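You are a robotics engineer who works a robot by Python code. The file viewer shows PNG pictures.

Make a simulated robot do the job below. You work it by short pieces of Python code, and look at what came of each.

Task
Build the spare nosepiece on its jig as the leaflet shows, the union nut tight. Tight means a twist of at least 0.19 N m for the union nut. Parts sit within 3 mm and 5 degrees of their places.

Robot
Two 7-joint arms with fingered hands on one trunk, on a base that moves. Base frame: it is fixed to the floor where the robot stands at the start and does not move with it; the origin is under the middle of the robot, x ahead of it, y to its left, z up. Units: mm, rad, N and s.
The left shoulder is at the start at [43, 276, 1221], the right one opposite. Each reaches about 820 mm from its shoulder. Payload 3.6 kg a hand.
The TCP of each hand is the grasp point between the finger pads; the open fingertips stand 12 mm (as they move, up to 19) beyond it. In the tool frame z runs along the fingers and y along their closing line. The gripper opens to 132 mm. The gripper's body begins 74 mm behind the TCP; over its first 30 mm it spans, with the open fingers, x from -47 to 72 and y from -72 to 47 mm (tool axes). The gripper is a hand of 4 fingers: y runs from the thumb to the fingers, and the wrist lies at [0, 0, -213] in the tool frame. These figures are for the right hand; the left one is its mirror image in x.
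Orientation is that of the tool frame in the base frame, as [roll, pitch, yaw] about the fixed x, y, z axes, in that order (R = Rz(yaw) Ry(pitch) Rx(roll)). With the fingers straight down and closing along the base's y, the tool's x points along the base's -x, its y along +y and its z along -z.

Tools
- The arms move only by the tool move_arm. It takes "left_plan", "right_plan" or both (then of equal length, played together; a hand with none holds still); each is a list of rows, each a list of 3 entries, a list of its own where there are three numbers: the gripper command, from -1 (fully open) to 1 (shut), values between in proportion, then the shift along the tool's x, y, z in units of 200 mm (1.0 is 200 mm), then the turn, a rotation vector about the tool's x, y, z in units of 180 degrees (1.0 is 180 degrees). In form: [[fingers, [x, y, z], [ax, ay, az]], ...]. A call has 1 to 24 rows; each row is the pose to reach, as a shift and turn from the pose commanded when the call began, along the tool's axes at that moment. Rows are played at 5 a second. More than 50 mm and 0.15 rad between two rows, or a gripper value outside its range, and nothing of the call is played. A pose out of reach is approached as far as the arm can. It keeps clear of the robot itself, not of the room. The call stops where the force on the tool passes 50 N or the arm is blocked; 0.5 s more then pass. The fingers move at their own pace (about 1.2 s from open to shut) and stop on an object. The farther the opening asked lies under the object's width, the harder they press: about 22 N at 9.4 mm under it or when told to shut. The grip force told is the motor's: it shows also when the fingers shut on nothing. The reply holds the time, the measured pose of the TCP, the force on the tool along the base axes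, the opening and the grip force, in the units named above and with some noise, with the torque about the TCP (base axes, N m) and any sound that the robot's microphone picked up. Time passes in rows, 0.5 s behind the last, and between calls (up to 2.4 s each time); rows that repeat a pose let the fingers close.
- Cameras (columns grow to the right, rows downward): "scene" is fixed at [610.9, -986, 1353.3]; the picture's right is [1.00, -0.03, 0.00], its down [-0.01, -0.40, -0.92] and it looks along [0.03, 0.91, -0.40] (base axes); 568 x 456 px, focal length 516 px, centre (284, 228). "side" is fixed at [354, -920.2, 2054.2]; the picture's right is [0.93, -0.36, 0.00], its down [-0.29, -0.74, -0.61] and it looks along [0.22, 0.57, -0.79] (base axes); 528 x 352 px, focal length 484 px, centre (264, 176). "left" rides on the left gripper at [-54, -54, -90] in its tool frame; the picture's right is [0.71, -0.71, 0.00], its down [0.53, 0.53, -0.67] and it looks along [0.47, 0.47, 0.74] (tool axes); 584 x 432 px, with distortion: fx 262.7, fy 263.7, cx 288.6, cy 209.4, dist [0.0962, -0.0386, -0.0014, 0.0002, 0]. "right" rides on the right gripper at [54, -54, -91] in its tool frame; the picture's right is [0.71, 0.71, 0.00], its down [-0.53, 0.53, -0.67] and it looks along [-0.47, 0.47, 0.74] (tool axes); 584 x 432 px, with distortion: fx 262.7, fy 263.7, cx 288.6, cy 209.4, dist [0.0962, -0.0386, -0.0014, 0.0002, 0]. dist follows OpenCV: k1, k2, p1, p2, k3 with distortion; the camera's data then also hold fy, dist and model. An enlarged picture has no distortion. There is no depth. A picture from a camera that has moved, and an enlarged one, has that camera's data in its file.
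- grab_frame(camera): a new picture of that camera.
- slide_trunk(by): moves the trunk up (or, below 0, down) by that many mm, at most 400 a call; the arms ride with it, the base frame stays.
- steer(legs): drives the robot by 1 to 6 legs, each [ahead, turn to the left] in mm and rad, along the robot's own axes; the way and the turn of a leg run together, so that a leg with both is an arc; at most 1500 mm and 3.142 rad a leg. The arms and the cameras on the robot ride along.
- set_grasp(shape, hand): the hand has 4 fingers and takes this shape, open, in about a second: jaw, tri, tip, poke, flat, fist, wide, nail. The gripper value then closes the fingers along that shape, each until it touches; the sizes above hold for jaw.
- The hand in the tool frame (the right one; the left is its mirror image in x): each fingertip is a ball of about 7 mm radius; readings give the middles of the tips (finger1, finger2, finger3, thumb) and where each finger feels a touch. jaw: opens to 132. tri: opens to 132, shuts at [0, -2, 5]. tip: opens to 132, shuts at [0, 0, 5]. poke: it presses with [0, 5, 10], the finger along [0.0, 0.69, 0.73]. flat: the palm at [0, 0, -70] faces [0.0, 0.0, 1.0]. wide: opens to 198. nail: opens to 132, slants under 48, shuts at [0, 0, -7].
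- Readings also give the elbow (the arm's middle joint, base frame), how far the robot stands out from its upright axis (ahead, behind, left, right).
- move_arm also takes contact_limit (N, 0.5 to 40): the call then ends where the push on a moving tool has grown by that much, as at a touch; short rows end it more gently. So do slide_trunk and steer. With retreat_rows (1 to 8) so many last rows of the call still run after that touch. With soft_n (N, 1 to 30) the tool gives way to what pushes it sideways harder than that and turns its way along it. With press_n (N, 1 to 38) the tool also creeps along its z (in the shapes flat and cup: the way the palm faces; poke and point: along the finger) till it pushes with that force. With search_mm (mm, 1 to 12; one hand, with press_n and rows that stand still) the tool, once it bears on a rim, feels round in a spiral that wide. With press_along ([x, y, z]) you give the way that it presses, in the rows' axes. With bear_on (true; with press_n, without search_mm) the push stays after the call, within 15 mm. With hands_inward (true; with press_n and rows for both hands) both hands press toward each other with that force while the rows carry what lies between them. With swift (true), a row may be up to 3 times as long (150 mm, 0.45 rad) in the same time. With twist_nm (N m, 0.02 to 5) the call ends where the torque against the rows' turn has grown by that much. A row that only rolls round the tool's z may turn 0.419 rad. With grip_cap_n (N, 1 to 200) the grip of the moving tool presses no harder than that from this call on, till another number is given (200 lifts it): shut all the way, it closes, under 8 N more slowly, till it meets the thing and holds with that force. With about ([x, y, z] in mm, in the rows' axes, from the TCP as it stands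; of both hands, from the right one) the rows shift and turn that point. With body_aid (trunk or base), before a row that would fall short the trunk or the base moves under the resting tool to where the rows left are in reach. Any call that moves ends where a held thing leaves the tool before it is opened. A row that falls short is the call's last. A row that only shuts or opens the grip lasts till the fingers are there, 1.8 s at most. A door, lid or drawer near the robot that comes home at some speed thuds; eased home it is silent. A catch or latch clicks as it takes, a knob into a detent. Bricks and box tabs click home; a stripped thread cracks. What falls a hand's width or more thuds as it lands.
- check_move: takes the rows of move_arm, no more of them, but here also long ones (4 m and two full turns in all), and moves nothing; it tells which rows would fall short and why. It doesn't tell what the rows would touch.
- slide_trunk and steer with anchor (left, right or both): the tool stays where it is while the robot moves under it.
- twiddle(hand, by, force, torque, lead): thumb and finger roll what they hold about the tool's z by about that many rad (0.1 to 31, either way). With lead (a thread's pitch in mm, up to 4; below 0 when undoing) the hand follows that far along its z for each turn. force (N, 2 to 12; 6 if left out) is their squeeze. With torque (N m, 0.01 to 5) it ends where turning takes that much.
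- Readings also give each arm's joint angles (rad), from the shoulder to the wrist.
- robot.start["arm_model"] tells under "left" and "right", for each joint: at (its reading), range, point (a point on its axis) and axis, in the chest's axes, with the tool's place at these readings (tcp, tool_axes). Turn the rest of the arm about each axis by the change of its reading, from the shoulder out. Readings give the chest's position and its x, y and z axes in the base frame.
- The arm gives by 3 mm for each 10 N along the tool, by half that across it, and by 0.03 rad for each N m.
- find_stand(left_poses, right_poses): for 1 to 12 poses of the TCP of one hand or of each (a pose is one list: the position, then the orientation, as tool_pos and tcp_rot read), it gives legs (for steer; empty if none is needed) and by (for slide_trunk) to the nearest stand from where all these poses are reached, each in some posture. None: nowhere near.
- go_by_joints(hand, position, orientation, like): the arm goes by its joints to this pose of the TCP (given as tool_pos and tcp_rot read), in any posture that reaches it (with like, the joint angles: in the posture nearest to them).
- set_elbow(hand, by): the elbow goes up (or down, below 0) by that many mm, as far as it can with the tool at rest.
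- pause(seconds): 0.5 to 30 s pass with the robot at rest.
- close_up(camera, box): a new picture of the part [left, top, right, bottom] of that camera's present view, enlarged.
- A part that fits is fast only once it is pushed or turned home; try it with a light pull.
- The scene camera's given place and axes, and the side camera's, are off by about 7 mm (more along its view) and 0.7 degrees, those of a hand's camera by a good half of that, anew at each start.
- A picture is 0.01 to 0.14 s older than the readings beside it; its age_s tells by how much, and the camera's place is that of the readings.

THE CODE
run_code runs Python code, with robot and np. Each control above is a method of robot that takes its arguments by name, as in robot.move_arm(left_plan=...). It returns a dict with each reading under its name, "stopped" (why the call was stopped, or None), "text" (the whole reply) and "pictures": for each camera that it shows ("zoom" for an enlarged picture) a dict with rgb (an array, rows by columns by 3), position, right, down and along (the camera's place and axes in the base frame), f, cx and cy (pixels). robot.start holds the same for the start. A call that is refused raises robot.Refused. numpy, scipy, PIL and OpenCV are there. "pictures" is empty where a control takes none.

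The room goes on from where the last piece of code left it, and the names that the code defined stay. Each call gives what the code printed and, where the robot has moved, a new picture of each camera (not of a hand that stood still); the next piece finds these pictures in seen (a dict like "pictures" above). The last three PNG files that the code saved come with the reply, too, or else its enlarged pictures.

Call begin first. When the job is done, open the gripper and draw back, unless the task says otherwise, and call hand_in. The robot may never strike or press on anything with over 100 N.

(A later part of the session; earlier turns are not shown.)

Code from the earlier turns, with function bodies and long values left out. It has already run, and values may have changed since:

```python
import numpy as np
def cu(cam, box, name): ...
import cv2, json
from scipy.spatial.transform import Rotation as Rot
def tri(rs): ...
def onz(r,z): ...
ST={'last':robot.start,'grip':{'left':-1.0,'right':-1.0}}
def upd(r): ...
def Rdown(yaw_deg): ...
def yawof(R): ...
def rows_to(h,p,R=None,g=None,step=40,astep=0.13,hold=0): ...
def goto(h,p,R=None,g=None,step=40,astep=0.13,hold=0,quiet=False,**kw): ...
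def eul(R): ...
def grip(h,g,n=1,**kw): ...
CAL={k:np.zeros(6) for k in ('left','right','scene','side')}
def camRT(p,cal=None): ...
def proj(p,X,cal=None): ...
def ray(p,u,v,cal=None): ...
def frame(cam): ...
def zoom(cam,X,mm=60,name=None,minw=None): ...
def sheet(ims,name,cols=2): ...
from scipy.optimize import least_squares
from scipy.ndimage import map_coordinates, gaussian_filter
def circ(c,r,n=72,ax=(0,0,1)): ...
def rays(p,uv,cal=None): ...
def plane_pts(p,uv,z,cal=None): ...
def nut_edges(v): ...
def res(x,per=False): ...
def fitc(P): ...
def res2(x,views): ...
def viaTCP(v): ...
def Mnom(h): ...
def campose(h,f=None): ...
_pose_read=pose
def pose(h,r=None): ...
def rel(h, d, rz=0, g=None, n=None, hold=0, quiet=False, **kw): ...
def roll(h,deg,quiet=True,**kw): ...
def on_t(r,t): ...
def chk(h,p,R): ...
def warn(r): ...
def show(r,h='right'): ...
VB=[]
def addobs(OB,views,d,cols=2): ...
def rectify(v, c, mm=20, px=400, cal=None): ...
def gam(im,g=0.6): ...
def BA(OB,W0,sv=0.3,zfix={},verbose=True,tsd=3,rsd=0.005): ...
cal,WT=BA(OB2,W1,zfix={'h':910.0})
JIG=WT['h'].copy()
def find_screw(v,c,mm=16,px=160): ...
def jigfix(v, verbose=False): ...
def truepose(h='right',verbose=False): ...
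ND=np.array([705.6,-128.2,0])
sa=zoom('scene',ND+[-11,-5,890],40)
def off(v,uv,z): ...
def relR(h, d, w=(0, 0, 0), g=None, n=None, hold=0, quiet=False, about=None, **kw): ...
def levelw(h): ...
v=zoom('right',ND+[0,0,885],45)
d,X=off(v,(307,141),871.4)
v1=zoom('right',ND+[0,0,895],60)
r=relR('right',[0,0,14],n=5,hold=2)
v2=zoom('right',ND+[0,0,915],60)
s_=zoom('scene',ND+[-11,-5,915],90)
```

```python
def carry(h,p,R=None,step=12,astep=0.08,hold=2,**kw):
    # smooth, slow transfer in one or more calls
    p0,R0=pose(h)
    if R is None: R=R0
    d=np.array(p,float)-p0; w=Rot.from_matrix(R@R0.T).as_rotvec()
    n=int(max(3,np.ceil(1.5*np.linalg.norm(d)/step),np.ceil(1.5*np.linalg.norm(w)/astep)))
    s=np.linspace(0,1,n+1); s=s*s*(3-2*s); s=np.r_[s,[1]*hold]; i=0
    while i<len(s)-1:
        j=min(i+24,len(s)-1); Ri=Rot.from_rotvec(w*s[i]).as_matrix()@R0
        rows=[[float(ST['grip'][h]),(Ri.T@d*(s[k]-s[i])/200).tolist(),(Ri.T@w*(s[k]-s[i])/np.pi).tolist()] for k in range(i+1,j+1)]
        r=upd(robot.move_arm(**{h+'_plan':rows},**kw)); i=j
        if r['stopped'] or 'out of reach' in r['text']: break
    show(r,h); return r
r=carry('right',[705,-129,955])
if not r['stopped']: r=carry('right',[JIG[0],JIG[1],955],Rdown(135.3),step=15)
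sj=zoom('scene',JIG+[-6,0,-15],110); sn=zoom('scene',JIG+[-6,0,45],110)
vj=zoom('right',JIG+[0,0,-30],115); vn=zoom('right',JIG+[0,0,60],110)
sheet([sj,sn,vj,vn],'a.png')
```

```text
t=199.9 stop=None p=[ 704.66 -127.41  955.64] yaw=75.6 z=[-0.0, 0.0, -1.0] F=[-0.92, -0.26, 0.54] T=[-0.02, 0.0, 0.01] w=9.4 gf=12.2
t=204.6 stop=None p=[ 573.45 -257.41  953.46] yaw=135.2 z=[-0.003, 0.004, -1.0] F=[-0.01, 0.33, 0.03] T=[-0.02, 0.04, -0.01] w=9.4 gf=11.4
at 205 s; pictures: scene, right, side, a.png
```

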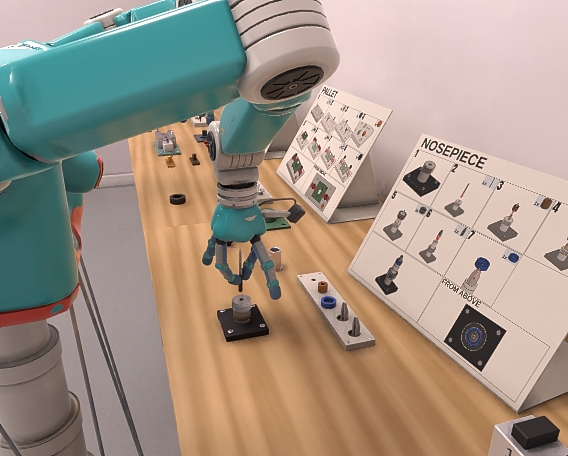

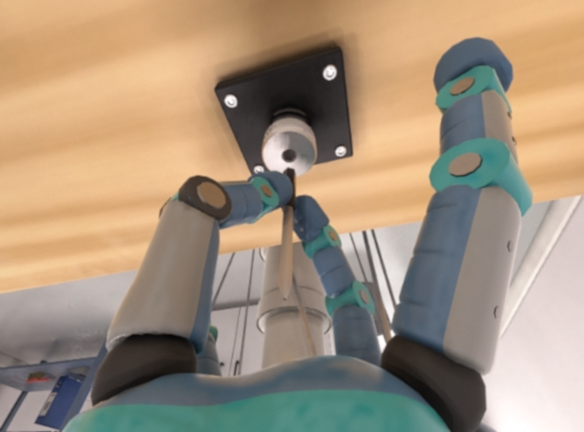

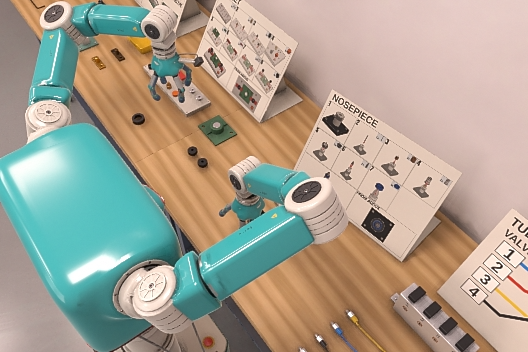

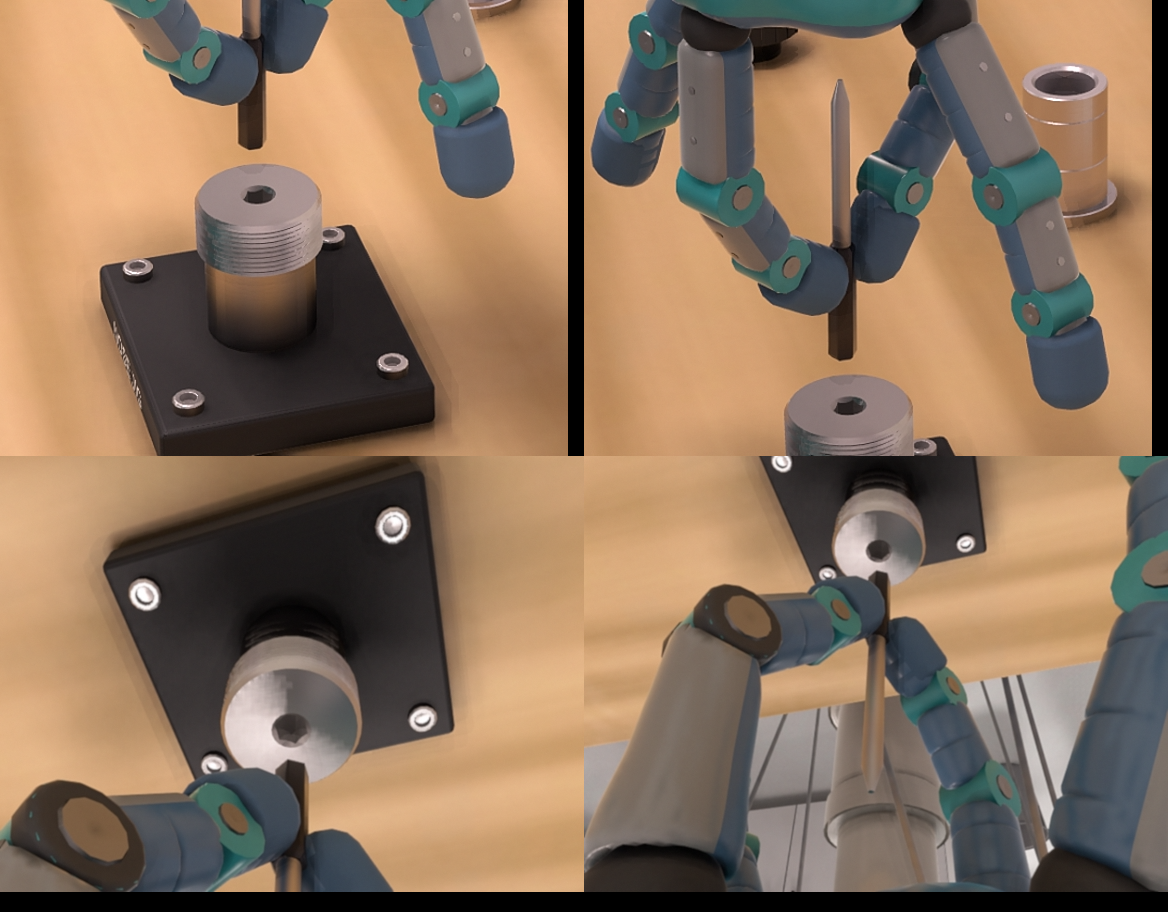

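```python
SO=[(sj,WT['h'],(259,194)),(sj,WT['s3'],(138,267)),(sj,WT['s2'],(189,398)),(sj,WT['s1'],(392,362)),(sj,WT['s4'],(333,234)),
    (sa,WT['tip'],(278,83)),(sa,WT['t2'],(188.5,269)),(sa,WT['t1'],(309.5,250.5)),(sa,WT['bush'],(332.5,319)),(sa,WT['nh'],(272.5,292))]
def res(x): return np.r_[np.concatenate([(proj(v,X,x)[0]-u)/1.0 for v,X,u in SO]),x[:3]/7,x[3:]/0.012]
s=least_squares(res,np.zeros(6),x_scale=[1,1,1,.002,.002,.002]); print(s.x[:3],s.x[3:]*1000,s.fun[:-6].reshape(-1,2).T); CAL['scene']=s.x
vjf=jigfix(vj,True)
def samefix(v,ref,reff):
    # apply to v the pose correction found for ref (same camera pose)
    w=dict(v); 
    for k in ('position','right','down','along'): w[k]=reff[k]
    return w
vnf=samefix(vn,vj,vjf)
tip,e=tri([ray(sn,839-584,79),ray(vnf,872-584,792-456)]); print('tip',tip,e)
hx,e=tri([ray(sn,841.5-584,247),ray(vnf,877-584,643-456)]); print('hex top',hx,e)
ft,e=tri([ray(sj,251,145),ray(vjf,293,768-456)]); print('foot',ft,e)
print(campose('right',vjf)[0], JIG, (tip-ft)/np.linalg.norm(tip-ft),np.linalg.norm(tip-ft))
```

```text
[ 2.41 -2.14 -1.59] [ 2.46 10.98 -0.44] [[ 0.54  0.52 -0.82  1.04 -1.11  0.3   0.58  0.62 -1.44 -0.19]
 [-1.05 -0.89  1.55 -1.19  1.75  0.04  0.11 -0.11  0.22 -0.44]]
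screws 3 rms 0.42 shift [ 0.09  0.08 -0.81]
tip [ 574.46 -256.49 1000.55] [0.19183617638198075, 0.1918361763821901]
hex top [ 573.4  -257.09  955.41] [0.4120470806941312, 0.4120470806942029]
foot [ 573.09 -257.33  924.05] [0.5274887177425711, 0.5274887177425459]
[ 573.56 -257.32  952.63] [ 574.41 -256.87  909.99] [0.02 0.01 1.  ] 76.52046904781393
at 205 s; pictures: none, as the robot has not moved
```

```python
r=relR('right',[0.8,0.15,-11],[0.011,-0.018,0],n=4,hold=2)
vj=zoom('right',JIG+[0,0,-30],115); vjf=jigfix(vj,True)
vz=samefix(zoom('right',JIG+[0,0,5],30),vj,vjf); sz=zoom('scene',JIG+[0,0,35],60)
print(campose('right',vjf)[0], proj(vz,JIG), proj(sz,JIG), proj(sz,JIG+[0,0,79]), proj(vz,JIG+[0,0,34]))
def mark(v,Xs,col=(0,255,0)):
    im=v['rgb'].copy()
    for u in proj(v,np.array(Xs)): cv2.circle(im,(int(round((u[0]-.5)*16)),int(round((u[1]-.5)*16))),16,col,-1,cv2.LINE_AA,4)
    return im
ax=[JIG+[0,0,h] for h in range(0,90,5)]
sheet([mark(vz,ax),mark(sz,ax)],'a.png')
```

```text
t=205.9 stop=None p=[ 574.79 -258.23  943.14] yaw=135.1 z=[0.01, 0.012, -1.0] F=[-0.03, -0.11, -0.34] T=[0.06, 0.01, -0.01] w=9.4 gf=11.7
screws 3 rms 0.43 shift [ 0.31  1.67 -0.89]
[ 575.12 -256.48  942.22] [[313.73 193.85]] [[288.38 350.93]] [[279.3   72.67]] [[307.02 455.27]]
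at 206 s; pictures: scene, right, side, a.png
```

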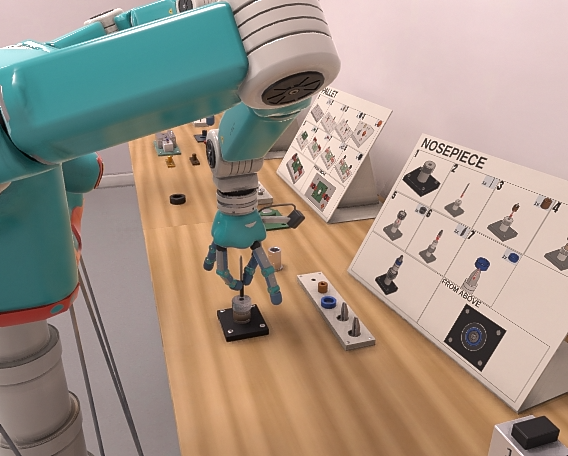

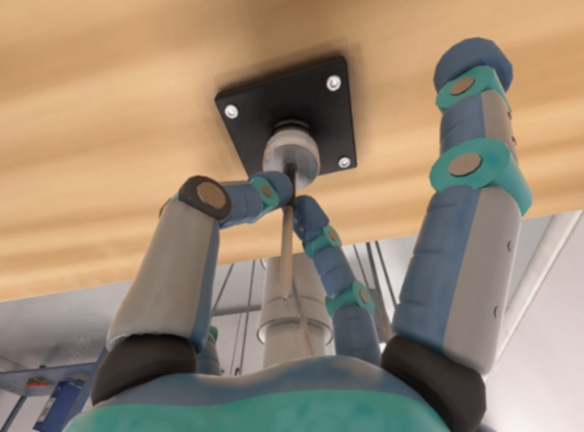

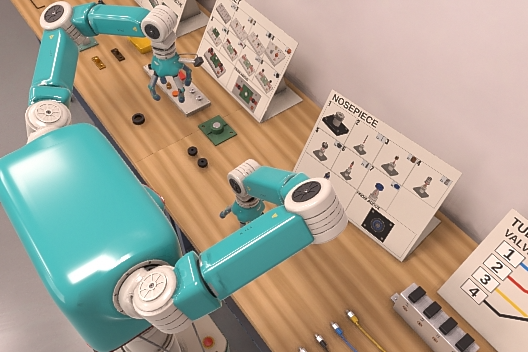

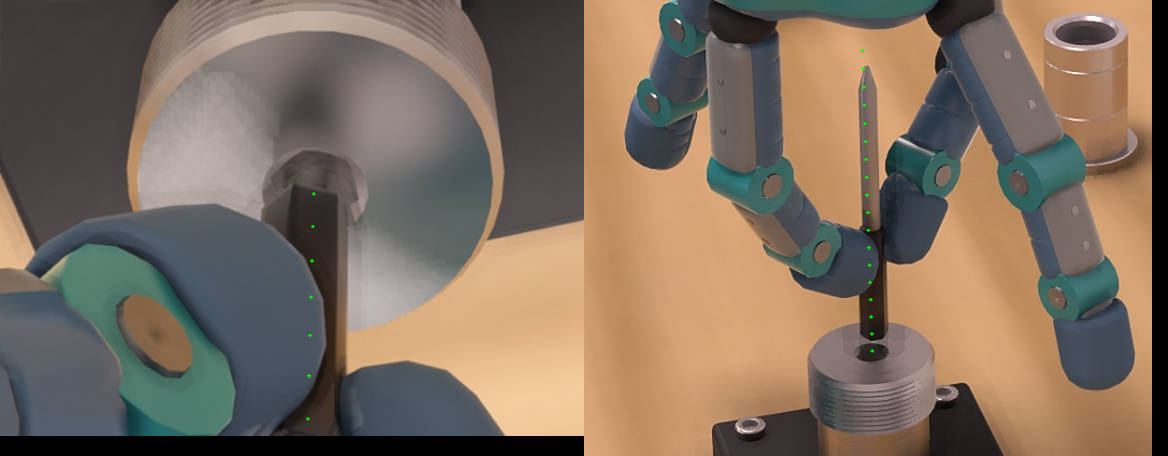

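```python
r=relR('right',[-0.6,-0.5,-1],n=1,hold=1)
r=relR('right',[0,0,-16],n=16,hold=1,contact_limit=2.5)
vz=zoom('right',JIG+[0,0,5],50); sz=zoom('scene',JIG+[0,0,35],60)
sheet([vz,mark(sz,ax)],'a.png')
```

```text
t=206.4 stop=None p=[ 574.44 -257.93  942.92] yaw=135.1 z=[0.012, 0.012, -1.0] F=[0.3, -0.1, -1.3] T=[-0.05, 0.02, 0.04] w=9.4 gf=12.4
t=210.0 stop=None p=[ 574.88 -257.04  926.28] yaw=135.1 z=[0.012, 0.012, -1.0] F=[0.2, 0.4, -0.3] T=[0.0, 0.01, 0.0] w=9.4 gf=12.2
at 210 s; pictures: scene, right, side, a.png
```

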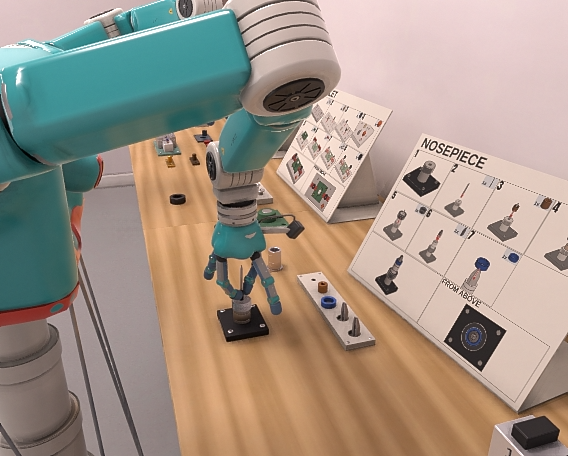

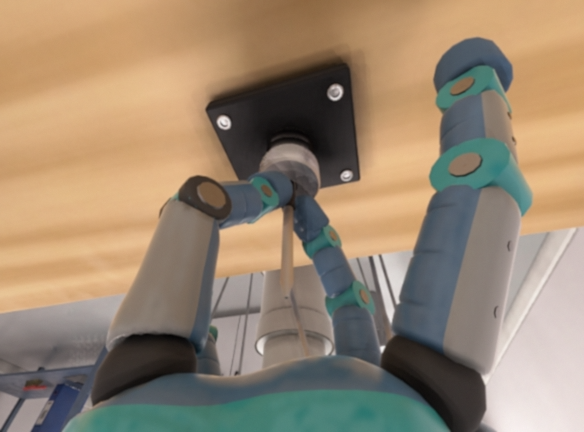

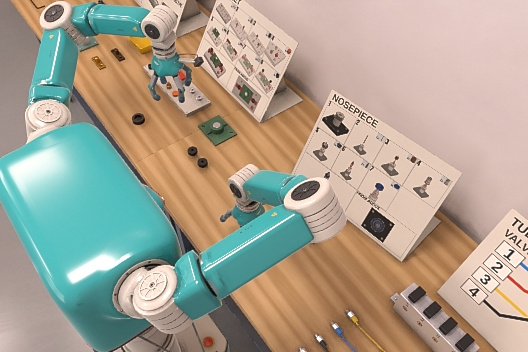

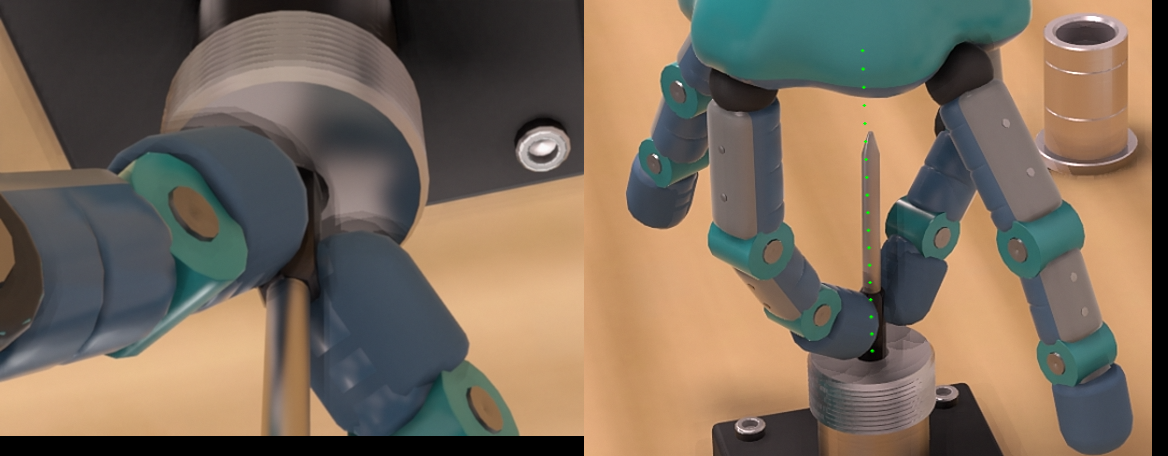

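```python
r=relR('right',[0,0,-2.5],n=3,hold=1,contact_limit=2.5)
r=grip('right',0.7,4); show(r)
vz=zoom('right',JIG+[0,0,15],70); sz=zoom('scene',JIG+[0,0,35],60)
sheet([vz,mark(sz,ax)],'a.png')
```

```text
t=211.3 stop=stopped in row 4 (right hand): the force on the tool changed by as much as was asked; the commanded pose now lies on the row's line, as far along as the tool got p=[ 573.92 -256.71  924.73] yaw=135.1 z=[0.012, 0.012, -1.0] F=[-0.7, -0.7, 2.4] T=[0.05, -0.03, 0.0] w=9.4 gf=12.1
t=213.2 stop=None p=[ 574.7  -256.99  924.05] yaw=135.2 z=[0.011, 0.013, -1.0] F=[-0.1, -0.17, 0.58] T=[-0.01, -0.01, -0.02] w=20.5 gf=0.0
at 213 s; pictures: scene, right, side, a.png
```

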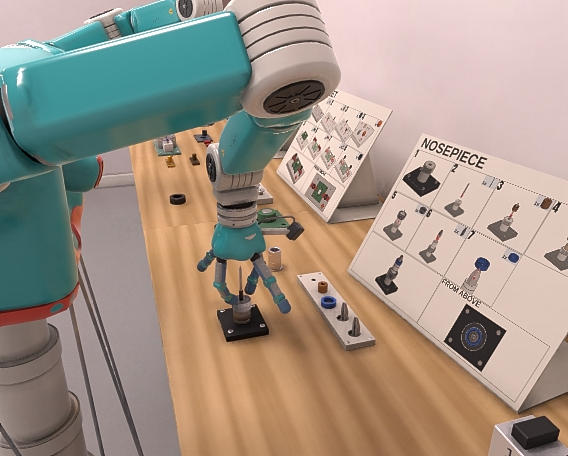

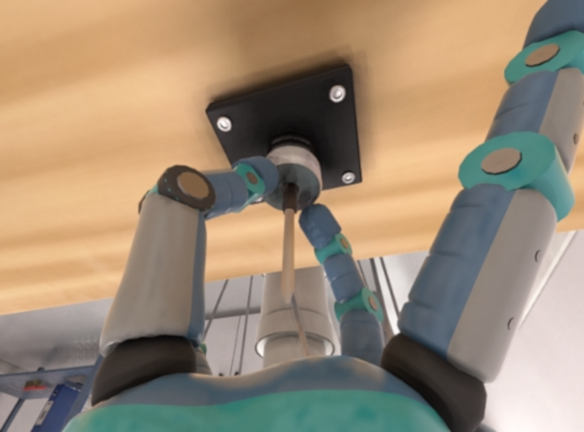

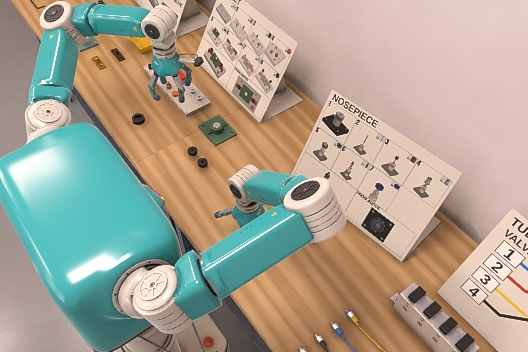

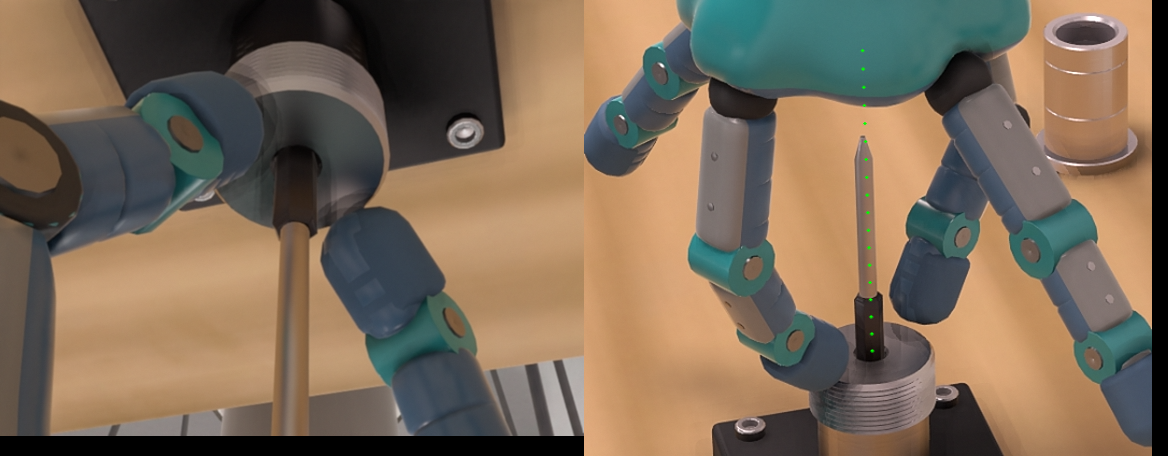

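```python
r=relR('right',[0,0,4],-np.array([0.011,-0.018,0])*0.8,n=2,hold=1)
r=grip('right',1.0,4); show(r)
r=relR('right',[0,0,-4],n=8,hold=1,contact_limit=6); 
r=upd(robot.pause(seconds=0.6)); show(r)
r=grip('right',0.55,4); show(r)
r=relR('right',[0,0,70],n=6,hold=2)
sz=zoom('scene',JIG+[0,0,35],60); vj=zoom('right',JIG+[0,0,-30],115); vjf=jigfix(vj,True); vz=samefix(zoom('right',JIG+[0,0,35],70),vj,vjf)
sheet([mark(vz,ax),mark(sz,ax)],'a.png')
```

```text
t=214.1 stop=None p=[ 574.6  -257.76  928.69] yaw=135.0 z=[0.003, 0.003, -1.0] F=[-0.6, -0.5, 0.0] T=[0.0, 0.01, -0.05] w=20.5 gf=0.1
t=216.1 stop=None p=[ 574.59 -257.72  928.51] yaw=135.1 z=[0.003, 0.002, -1.0] F=[-0.01, -0.07, 0.13] T=[0.04, 0.03, 0.01] w=4.1 gf=12.0
t=218.1 stop=None p=[ 575.28 -256.31  925.9 ] yaw=135.2 z=[0.001, 0.003, -1.0] F=[-1.9, -1.8, 4.5] T=[0.03, 0.02, -0.02] w=3.7 gf=11.7
t=218.7 stop=None p=[ 575.19 -256.31  925.99] yaw=135.2 z=[0.001, 0.003, -1.0] F=[-1.32, -1.72, 4.25] T=[-0.02, 0.03, -0.03] w=3.7 gf=11.6
t=220.9 stop=None p=[ 575.99 -255.37  925.31] yaw=135.1 z=[0.003, 0.005, -1.0] F=[-0.12, -0.4, 0.74] T=[0.0, -0.01, 0.0] w=28.3 gf=0.1
t=222.6 stop=None p=[ 572.22 -258.17  993.66] yaw=135.2 z=[0.002, 0.003, -1.0] F=[-0.29, 0.11, -0.02] T=[0.01, -0.05, 0.01] w=28.3 gf=0.1
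screws 4 rms 0.32 shift [ 1.73  1.37 -0.73]
at 223 s; pictures: scene, right, side, a.png
```

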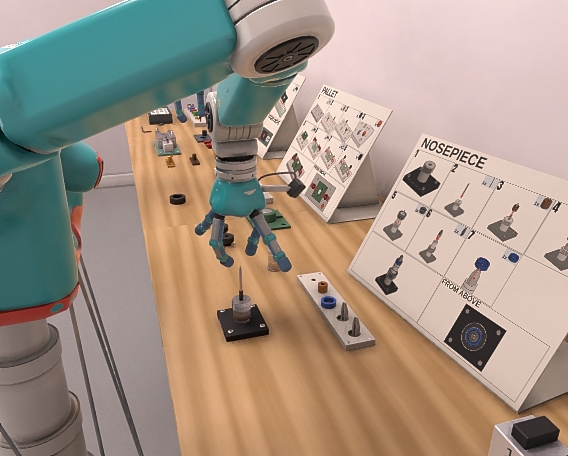

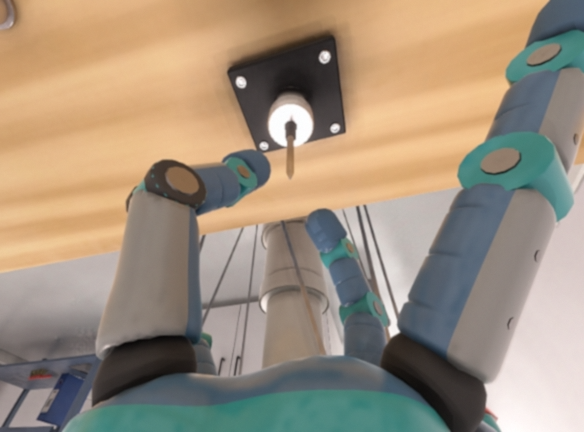

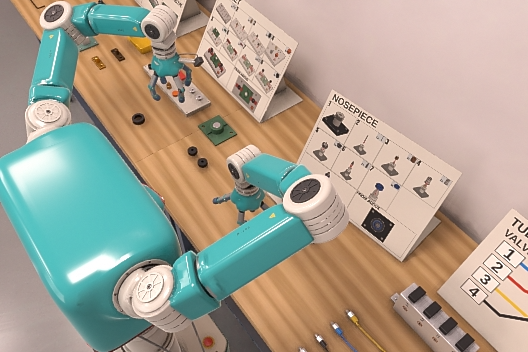

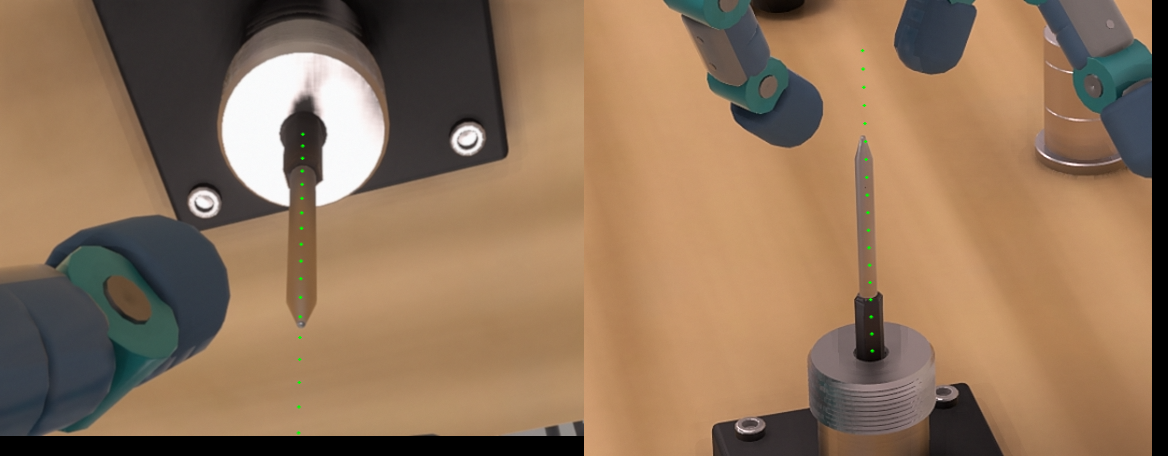

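```python
BU=WT['bush'].copy()
r=carry('right',[JIG[0]+30,JIG[1]+15,1010],step=30,hold=0)
r=carry('right',[BU[0]-10,BU[1],990],Rdown(135.3),step=35,hold=0)
r=upd(robot.set_grasp(shape='jaw',hand='right')); r=grip('right',0.45,1)
r=carry('right',[BU[0],BU[1],915],Rdown(135.3),step=25)
v=zoom('right',BU,45); sheet([mark(v,[BU])],'a.png')
```

```text
t=223.7 stop=None p=[ 606.69 -240.82 1009.24] yaw=135.1 z=[-0.002, 0.001, -1.0] F=[-1.3, 0.1, 0.3] T=[0.0, 0.01, -0.01] w=28.3 gf=0.1
t=225.2 stop=None p=[ 707.16 -170.87  990.67] yaw=135.1 z=[-0.002, 0.002, -1.0] F=[-0.3, -0.4, -0.7] T=[0.01, 0.0, 0.03] w=28.3 gf=0.1
t=230.1 stop=None p=[ 717.33 -172.86  916.46] yaw=135.7 z=[-0.005, 0.002, -1.0] F=[0.3, 0.04, 0.14] T=[-0.01, 0.01, 0.01] w=35.7 gf=0.0
at 230 s; pictures: scene, right, side, a.png
```

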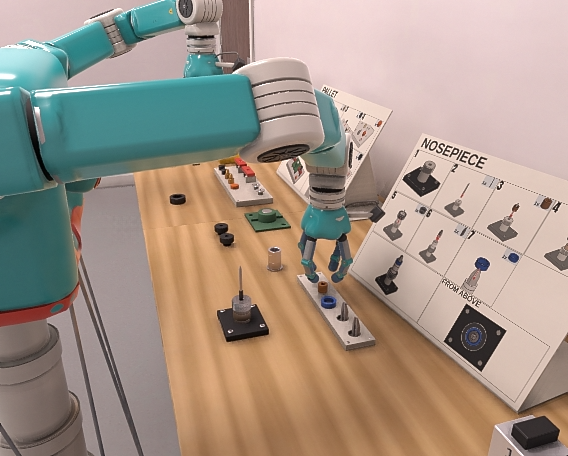

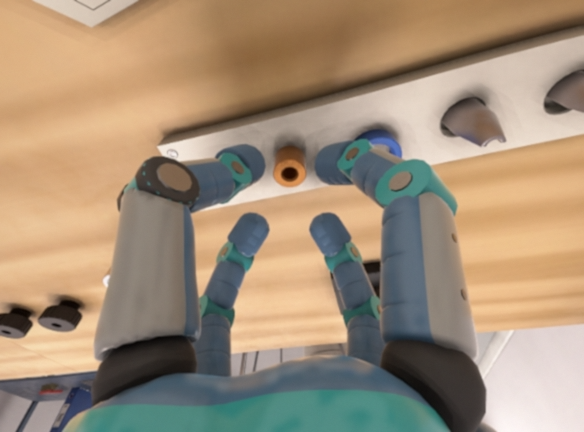

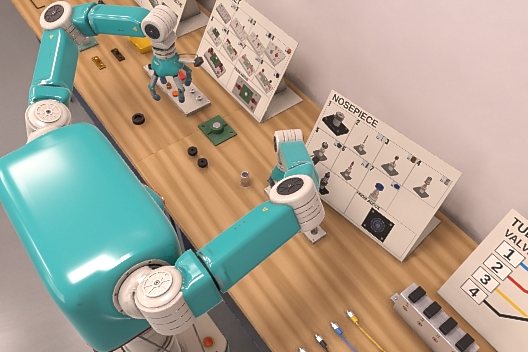

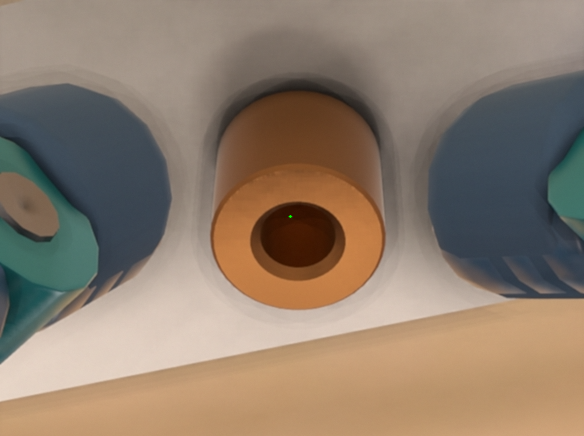

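```python
d,X=off(v,(298,240.5),887.3); print(d,X)
print('radius',np.linalg.norm(onz(ray(v,211,238),887.3)-onz(ray(v,385,238),887.3))/2,[np.linalg.norm(onz(ray(vv,*a),887.3)-onz(ray(vv,*b),887.3))/2 for vv,a,b in[(VB[2],(312,117),(427,117)),(VB[3],(176,262),(275,262))]])
r=relR('right',[d[0],d[1],-22],levelw('right'),n=4,hold=2,contact_limit=3)
v=zoom('right',BU,45); s_=zoom('scene',BU,60); sheet([mark(v,[BU]),mark(s_,[BU])],'a.png')
```

```text
[ -2.55  -0.12 -29.16] [ 714.78 -172.98  887.3 ]
radius 9.154434602854069 [np.float64(9.12431367337275), np.float64(9.062234136899665)]
t=231.5 stop=None p=[ 716.17 -171.44  893.97] yaw=135.7 z=[0.006, 0.002, -1.0] F=[0.33, -0.08, -0.05] T=[-0.03, -0.03, 0.0] w=35.7 gf=0.1
at 232 s; pictures: scene, right, side, a.png
```

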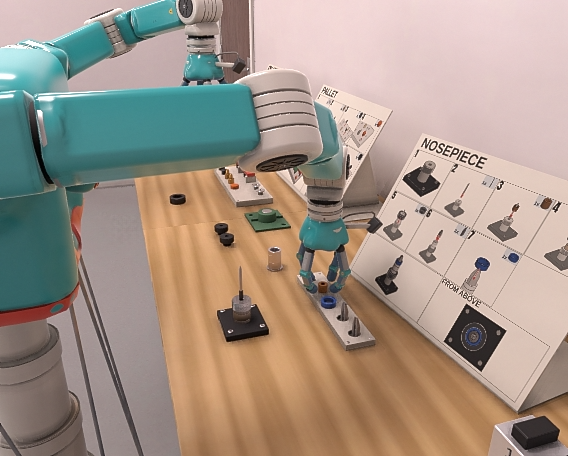

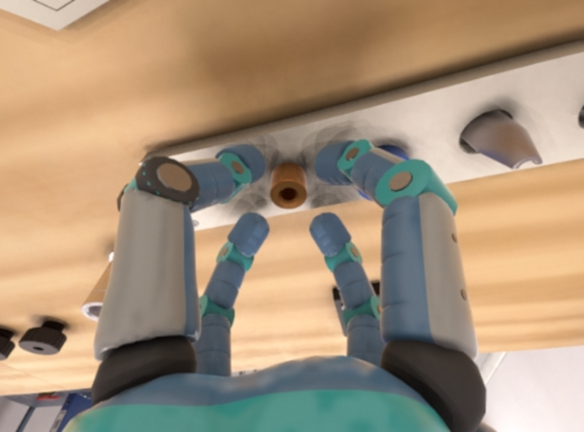

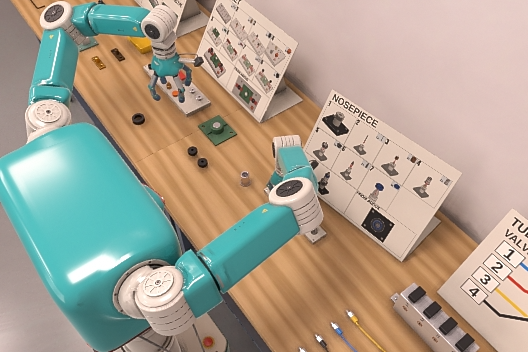

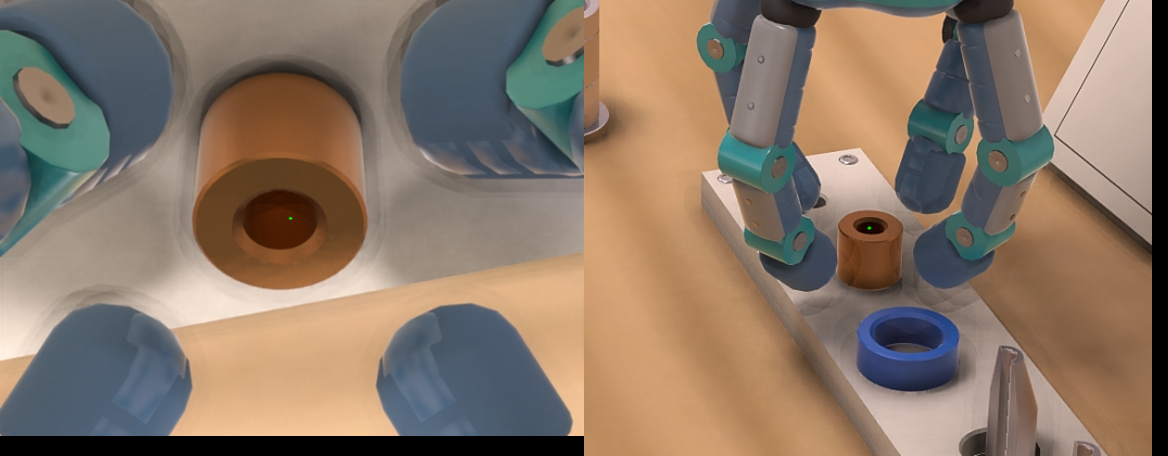

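```python
d,X=off(v,(280,226.5),887.4); print(d,X)
r=relR('right',[d[0],d[1],-8],levelw('right')*0.7,n=4,hold=1,contact_limit=2)
r=grip('right',0.62,2,grip_cap_n=14)
r=grip('right',1.0,4); show(r); print(r['right_fingertips'],r.get('right_touch'))
r=relR('right',[0,0,12],n=4,hold=2); print(r['right_fingertips'],r.get('right_touch'))
v=zoom('right',BU+[0,0,12],45); s_=zoom('scene',BU,60); sheet([v,s_],'a.png')
```

```text
[ 0.57  0.36 -6.57] [ 716.74 -171.07  887.4 ]
t=232.7 stop=None p=[ 716.73 -172.66  884.81] yaw=135.6 z=[0.005, 0.001, -1.0] F=[0.3, -0.5, -0.7] T=[0.0, -0.02, 0.01] w=35.7 gf=0.0
t=235.1 stop=None p=[ 716.55 -172.52  884.69] yaw=135.6 z=[0.005, 0.001, -1.0] F=[-0.14, 0.18, 0.25] T=[0.01, 0.02, 0.03] w=12.6 gf=14.4
[[13.8, 0.3, 4.2], [0.4, 13.9, 5.0], [-11.8, -0.1, 4.4], [0.1, -11.7, 4.4]] [[10.0, 1.7, 4.6], [0.9, 12.0, 4.1], [-8.5, 1.0, 3.7], [1.2, -7.2, 4.6]]
t=236.8 stop=None p=[ 715.77 -171.71  896.54] yaw=135.6 z=[0.003, -0.001, -1.0] F=[0.04, -0.07, -0.38] T=[-0.01, -0.01, 0.0] w=12.7 gf=14.3
[[13.8, 0.3, 4.2], [0.4, 13.9, 5.0], [-11.8, -0.1, 4.4], [0.1, -11.7, 4.4]] [[9.6, 0.7, 5.4], [0.9, 11.7, 5.3], [-8.2, 1.9, 4.9], [1.4, -8.3, 4.8]]
at 237 s; pictures: scene, right, side, a.png
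```

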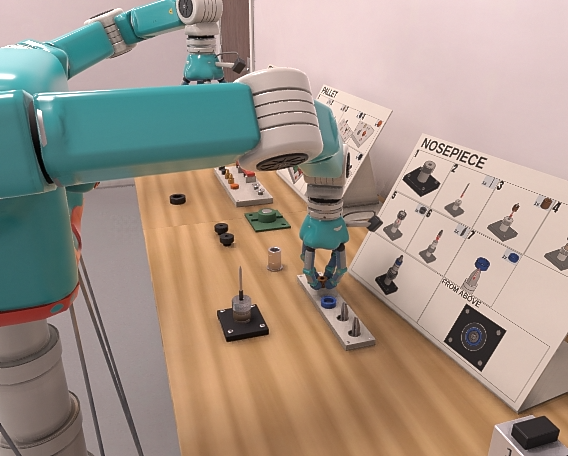

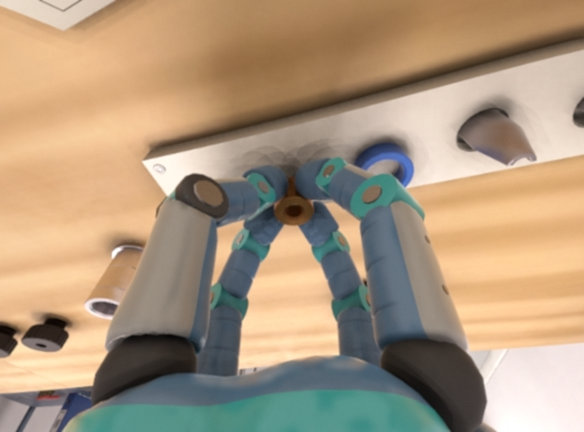

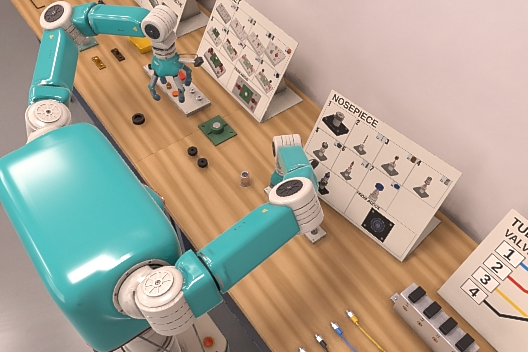

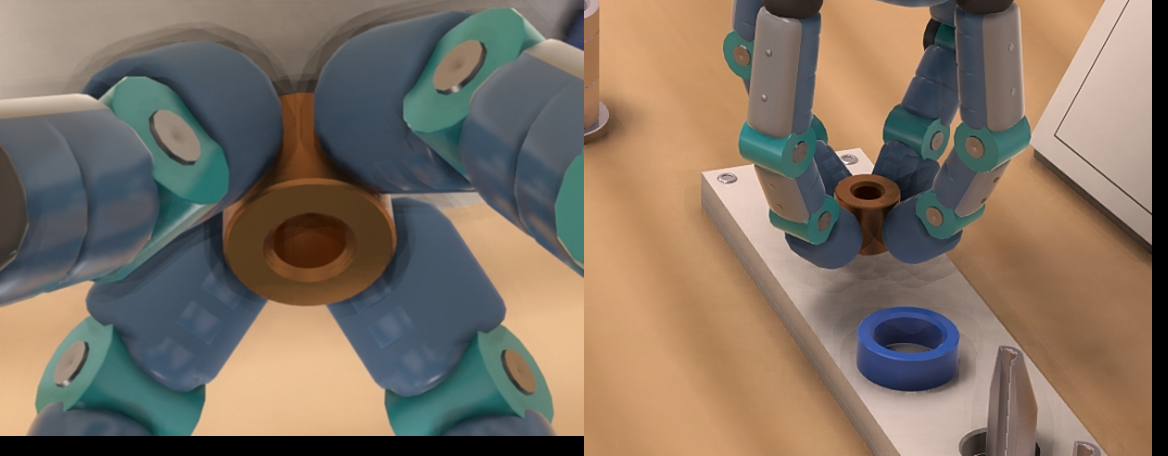

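```python
r=carry('right',[712,-174,960],step=15,hold=0)
if not r['stopped']: r=carry('right',[640,-218,998],step=15,hold=0)
if not r['stopped']: r=carry('right',[JIG[0],JIG[1],997],Rdown(135.3),step=15)
def look(X,mm=45,smm=60):
    vj=zoom('right',JIG+[0,0,-30],115); vjf=jigfix(vj,True)
    return samefix(zoom('right',X,mm),vj,vjf), zoom('scene',X,smm)
vz,sz=look(JIG+[0,0,80],45)
sheet([mark(vz,ax),mark(sz,ax)],'a.png')
```

```text
t=238.7 stop=None p=[ 711.9  -174.01  962.69] yaw=135.6 z=[-0.005, -0.008, -1.0] F=[0.4, -0.2, -0.3] T=[-0.02, -0.02, 0.01] w=13.2 gf=13.6
t=241.2 stop=None p=[ 640.64 -217.46  997.48] yaw=135.6 z=[-0.004, -0.008, -1.0] F=[0.6, 0.3, -0.5] T=[0.0, -0.02, 0.02] w=13.2 gf=13.9
t=243.7 stop=None p=[ 574.6  -256.89  995.71] yaw=135.1 z=[0.004, 0.001, -1.0] F=[0.13, -0.18, -0.03] T=[-0.01, -0.04, 0.01] w=12.9 gf=14.0
screws 3 rms 0.34 shift [-0.03 -0.55 -0.48]
at 244 s; pictures: scene, right, side, a.png
```

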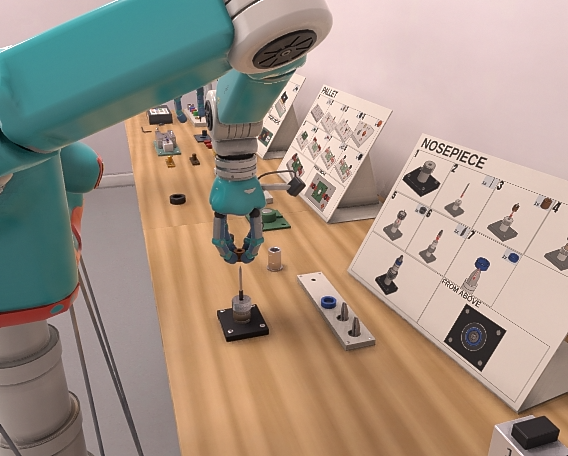

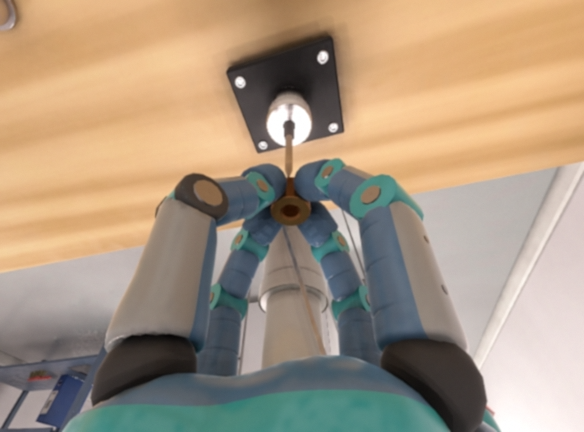

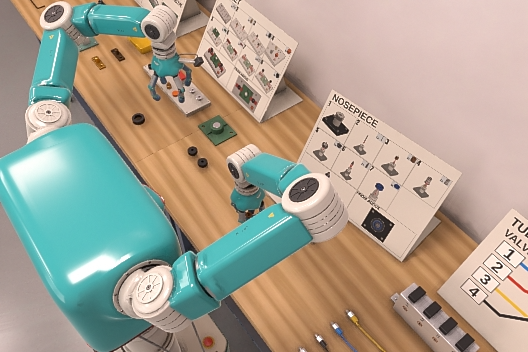

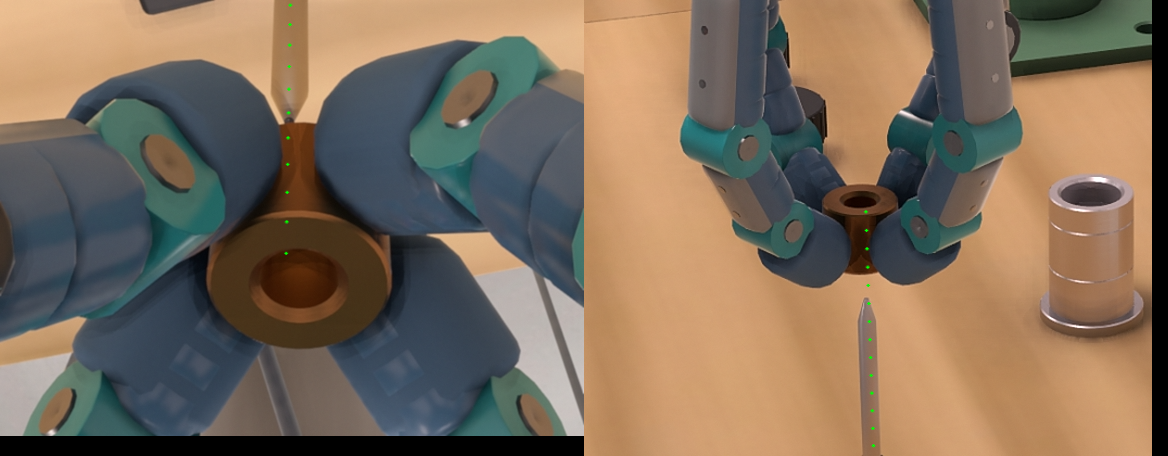

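```python
def edge_pts(v,c,rad,axv,k,n=90,sig=1.0,arc=None):
    P=circ(c,rad,n,axv); uv=proj(v,P); t=np.roll(uv,-1,0)-np.roll(uv,1,0); t/=np.linalg.norm(t,axis=1)[:,None]; nn=np.c_[-t[:,1],t[:,0]]
    if '_g' not in v: v['_g']=[gaussian_filter(np.sqrt(v['rgb'][...,i].astype(float)),sig) for i in range(3)]
    s=np.arange(-k,k+.01,0.25); Q=uv[:,None,:]+nn[:,None,:]*s[None,:,None]-0.5
    prof=np.stack([map_coordinates(g,[Q[...,1],Q[...,0]],order=1,mode='nearest') for g in v['_g']],-1)
    gr=np.linalg.norm(np.gradient(prof,axis=1),axis=2)*4*np.exp(-(s/(1.2*k))**2)[None]
    j=gr.argmax(1); ok=(gr.max(1)>0.1)&(j>0)&(j<len(s)-1)
    if arc is not None:
        o=camRT(v)[1]; e=o-c; e[2]=0; e/=np.linalg.norm(e); cs=(P-c)@e/rad; ok&=(cs>=arc[0])&(cs<=arc[1])
    return (uv+nn*s[j][:,None])[ok]
def fit_circles(items,c,axv=(0,0,1),ks=(6,3,2,1.5),fix_axis=False,sd_r=0.3,sd_c=5):
    # items: (view, radius, height along axis, arc)
    rads=sorted(set(i[1] for i in items)); x=np.r_[c,axv[0],axv[1],rads]; x0=x.copy()
    for k in ks:
        a=np.r_[x[3:5],1]; a/=np.linalg.norm(a)
        E=[edge_pts(v,x[:3]+a*h,x[5+rads.index(rr)],a,k*(1 if v['cam'] in('left','right') else 0.6)+0.5,arc=arc) for v,rr,h,arc in items]
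        def res(x):
            a=np.r_[x[3:5],1]; a/=np.linalg.norm(a); out=[]
            for (v,rr,h,arc),e in zip(items,E):
                if len(e)==0: continue
                uv=proj(v,circ(x[:3]+a*h,x[5+rads.index(rr)],240,a)); t=np.roll(uv,-1,0)-np.roll(uv,1,0); t/=np.linalg.norm(t,axis=1)[:,None]
                j=((e[:,None]-uv[None])**2).sum(2).argmin(1); dd=e-uv[j]; out.append(dd[:,0]*t[j,1]-dd[:,1]*t[j,0])
            return np.concatenate(out+[(x[5:]-x0[5:])/sd_r,(x[3:5]-x0[3:5])/(0.0002 if fix_axis else 0.2),(x[:3]-x0[:3])/sd_c])
        s=least_squares(res,x,loss='cauchy',f_scale=0.7,x_scale=np.r_[1,1,1,.05,.05,np.ones(len(rads))],diff_step=None); x=s.x
    a=np.r_[x[3:5],1]; a/=np.linalg.norm(a); ims={}
    for (v,rr,h,arc),e in zip(items,E):
        im=ims.setdefault(id(v),v['rgb'].copy())
        for u in proj(v,circ(x[:3]+a*h,x[5+rads.index(rr)],48,a)): cv2.circle(im,(int(round((u[0]-.5)*16)),int(round((u[1]-.5)*16))),12,(0,255,0),-1,cv2.LINE_AA,4)
    print('centre',x[:3],'off jig',x[:2]-JIG[:2],'tilt deg',np.degrees(x[3:5]),'radii',x[5:],'med px',np.median(np.abs(s.fun)).round(2))
    return x[:3],a,list(ims.values())
c0,e=tri([ray(vz,299.5,284),ray(sz,860-584,199)]); print(c0,e)
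c,a,ims=fit_circles([(vz,4.9,0,None),(vz,8.8,0,None),(sz,4.9,0,None),(sz,8.8,0,None)],c0)
print('needle tip',tri([ray(vz,289,122),ray(sz,866-584,298)]))
print('bottom centre',c-16*a, c-16*a-JIG)
sheet(ims,'a.png')
```

```text
[ 573.37 -258.15  998.85] [0.28943548309136424, 0.28943548309140993]
centre [ 573.4  -258.14  998.87] off jig [-1.02 -1.27] tilt deg [0.16 0.94] radii [4.93 8.78] med px 0.22
needle tip (array([ 573.9 , -256.89,  971.42]), [0.182733213971062, 0.1827332139710207])
bottom centre [ 573.35 -258.4   982.87] [-1.06 -1.53 72.88]
at 244 s; pictures: a.png
```

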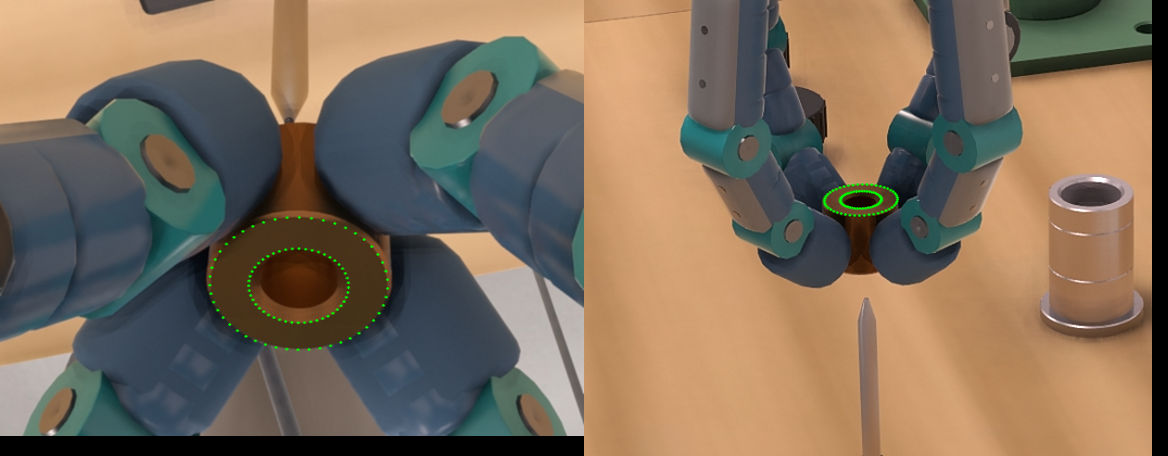

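```python
r=relR('right',[0.7,1.35,-4],np.cross(a,[0,0,1]),n=2,hold=1)
r=relR('right',[0,0,-48],n=16,hold=2,contact_limit=2)
p=pose('right')[0]
vz,sz=look([JIG[0],JIG[1],p[2]],45)
c,a,ims=fit_circles([(vz,4.9,0,None),(vz,8.8,0,None),(sz,4.9,0,None),(sz,8.8,0,None)],np.array([574.1,-256.9,campose('right',vz)[0][2]+3.6]),ks=(10,6,3,2,1.5))
sheet(ims,'a.png')
```

```text
t=244.8 stop=None p=[ 574.98 -256.88  990.66] yaw=135.1 z=[0.005, 0.018, -1.0] F=[-0.2, -0.6, 0.0] T=[-0.02, -0.01, 0.01] w=12.9 gf=14.1
t=248.9 stop=None p=[ 574.71 -255.94  943.15] yaw=135.0 z=[0.005, 0.021, -1.0] F=[-0.06, -0.11, 0.02] T=[-0.02, 0.0, 0.04] w=13.0 gf=14.4
screws 2 rms 0.47 shift [-0.22  0.18 -1.13]
centre [ 573.35 -256.76  945.55] off jig [-1.07  0.12] tilt deg [1.95 0.41] radii [4.94 9.12] med px 0.25
at 249 s; pictures: scene, right, side, a.png
```

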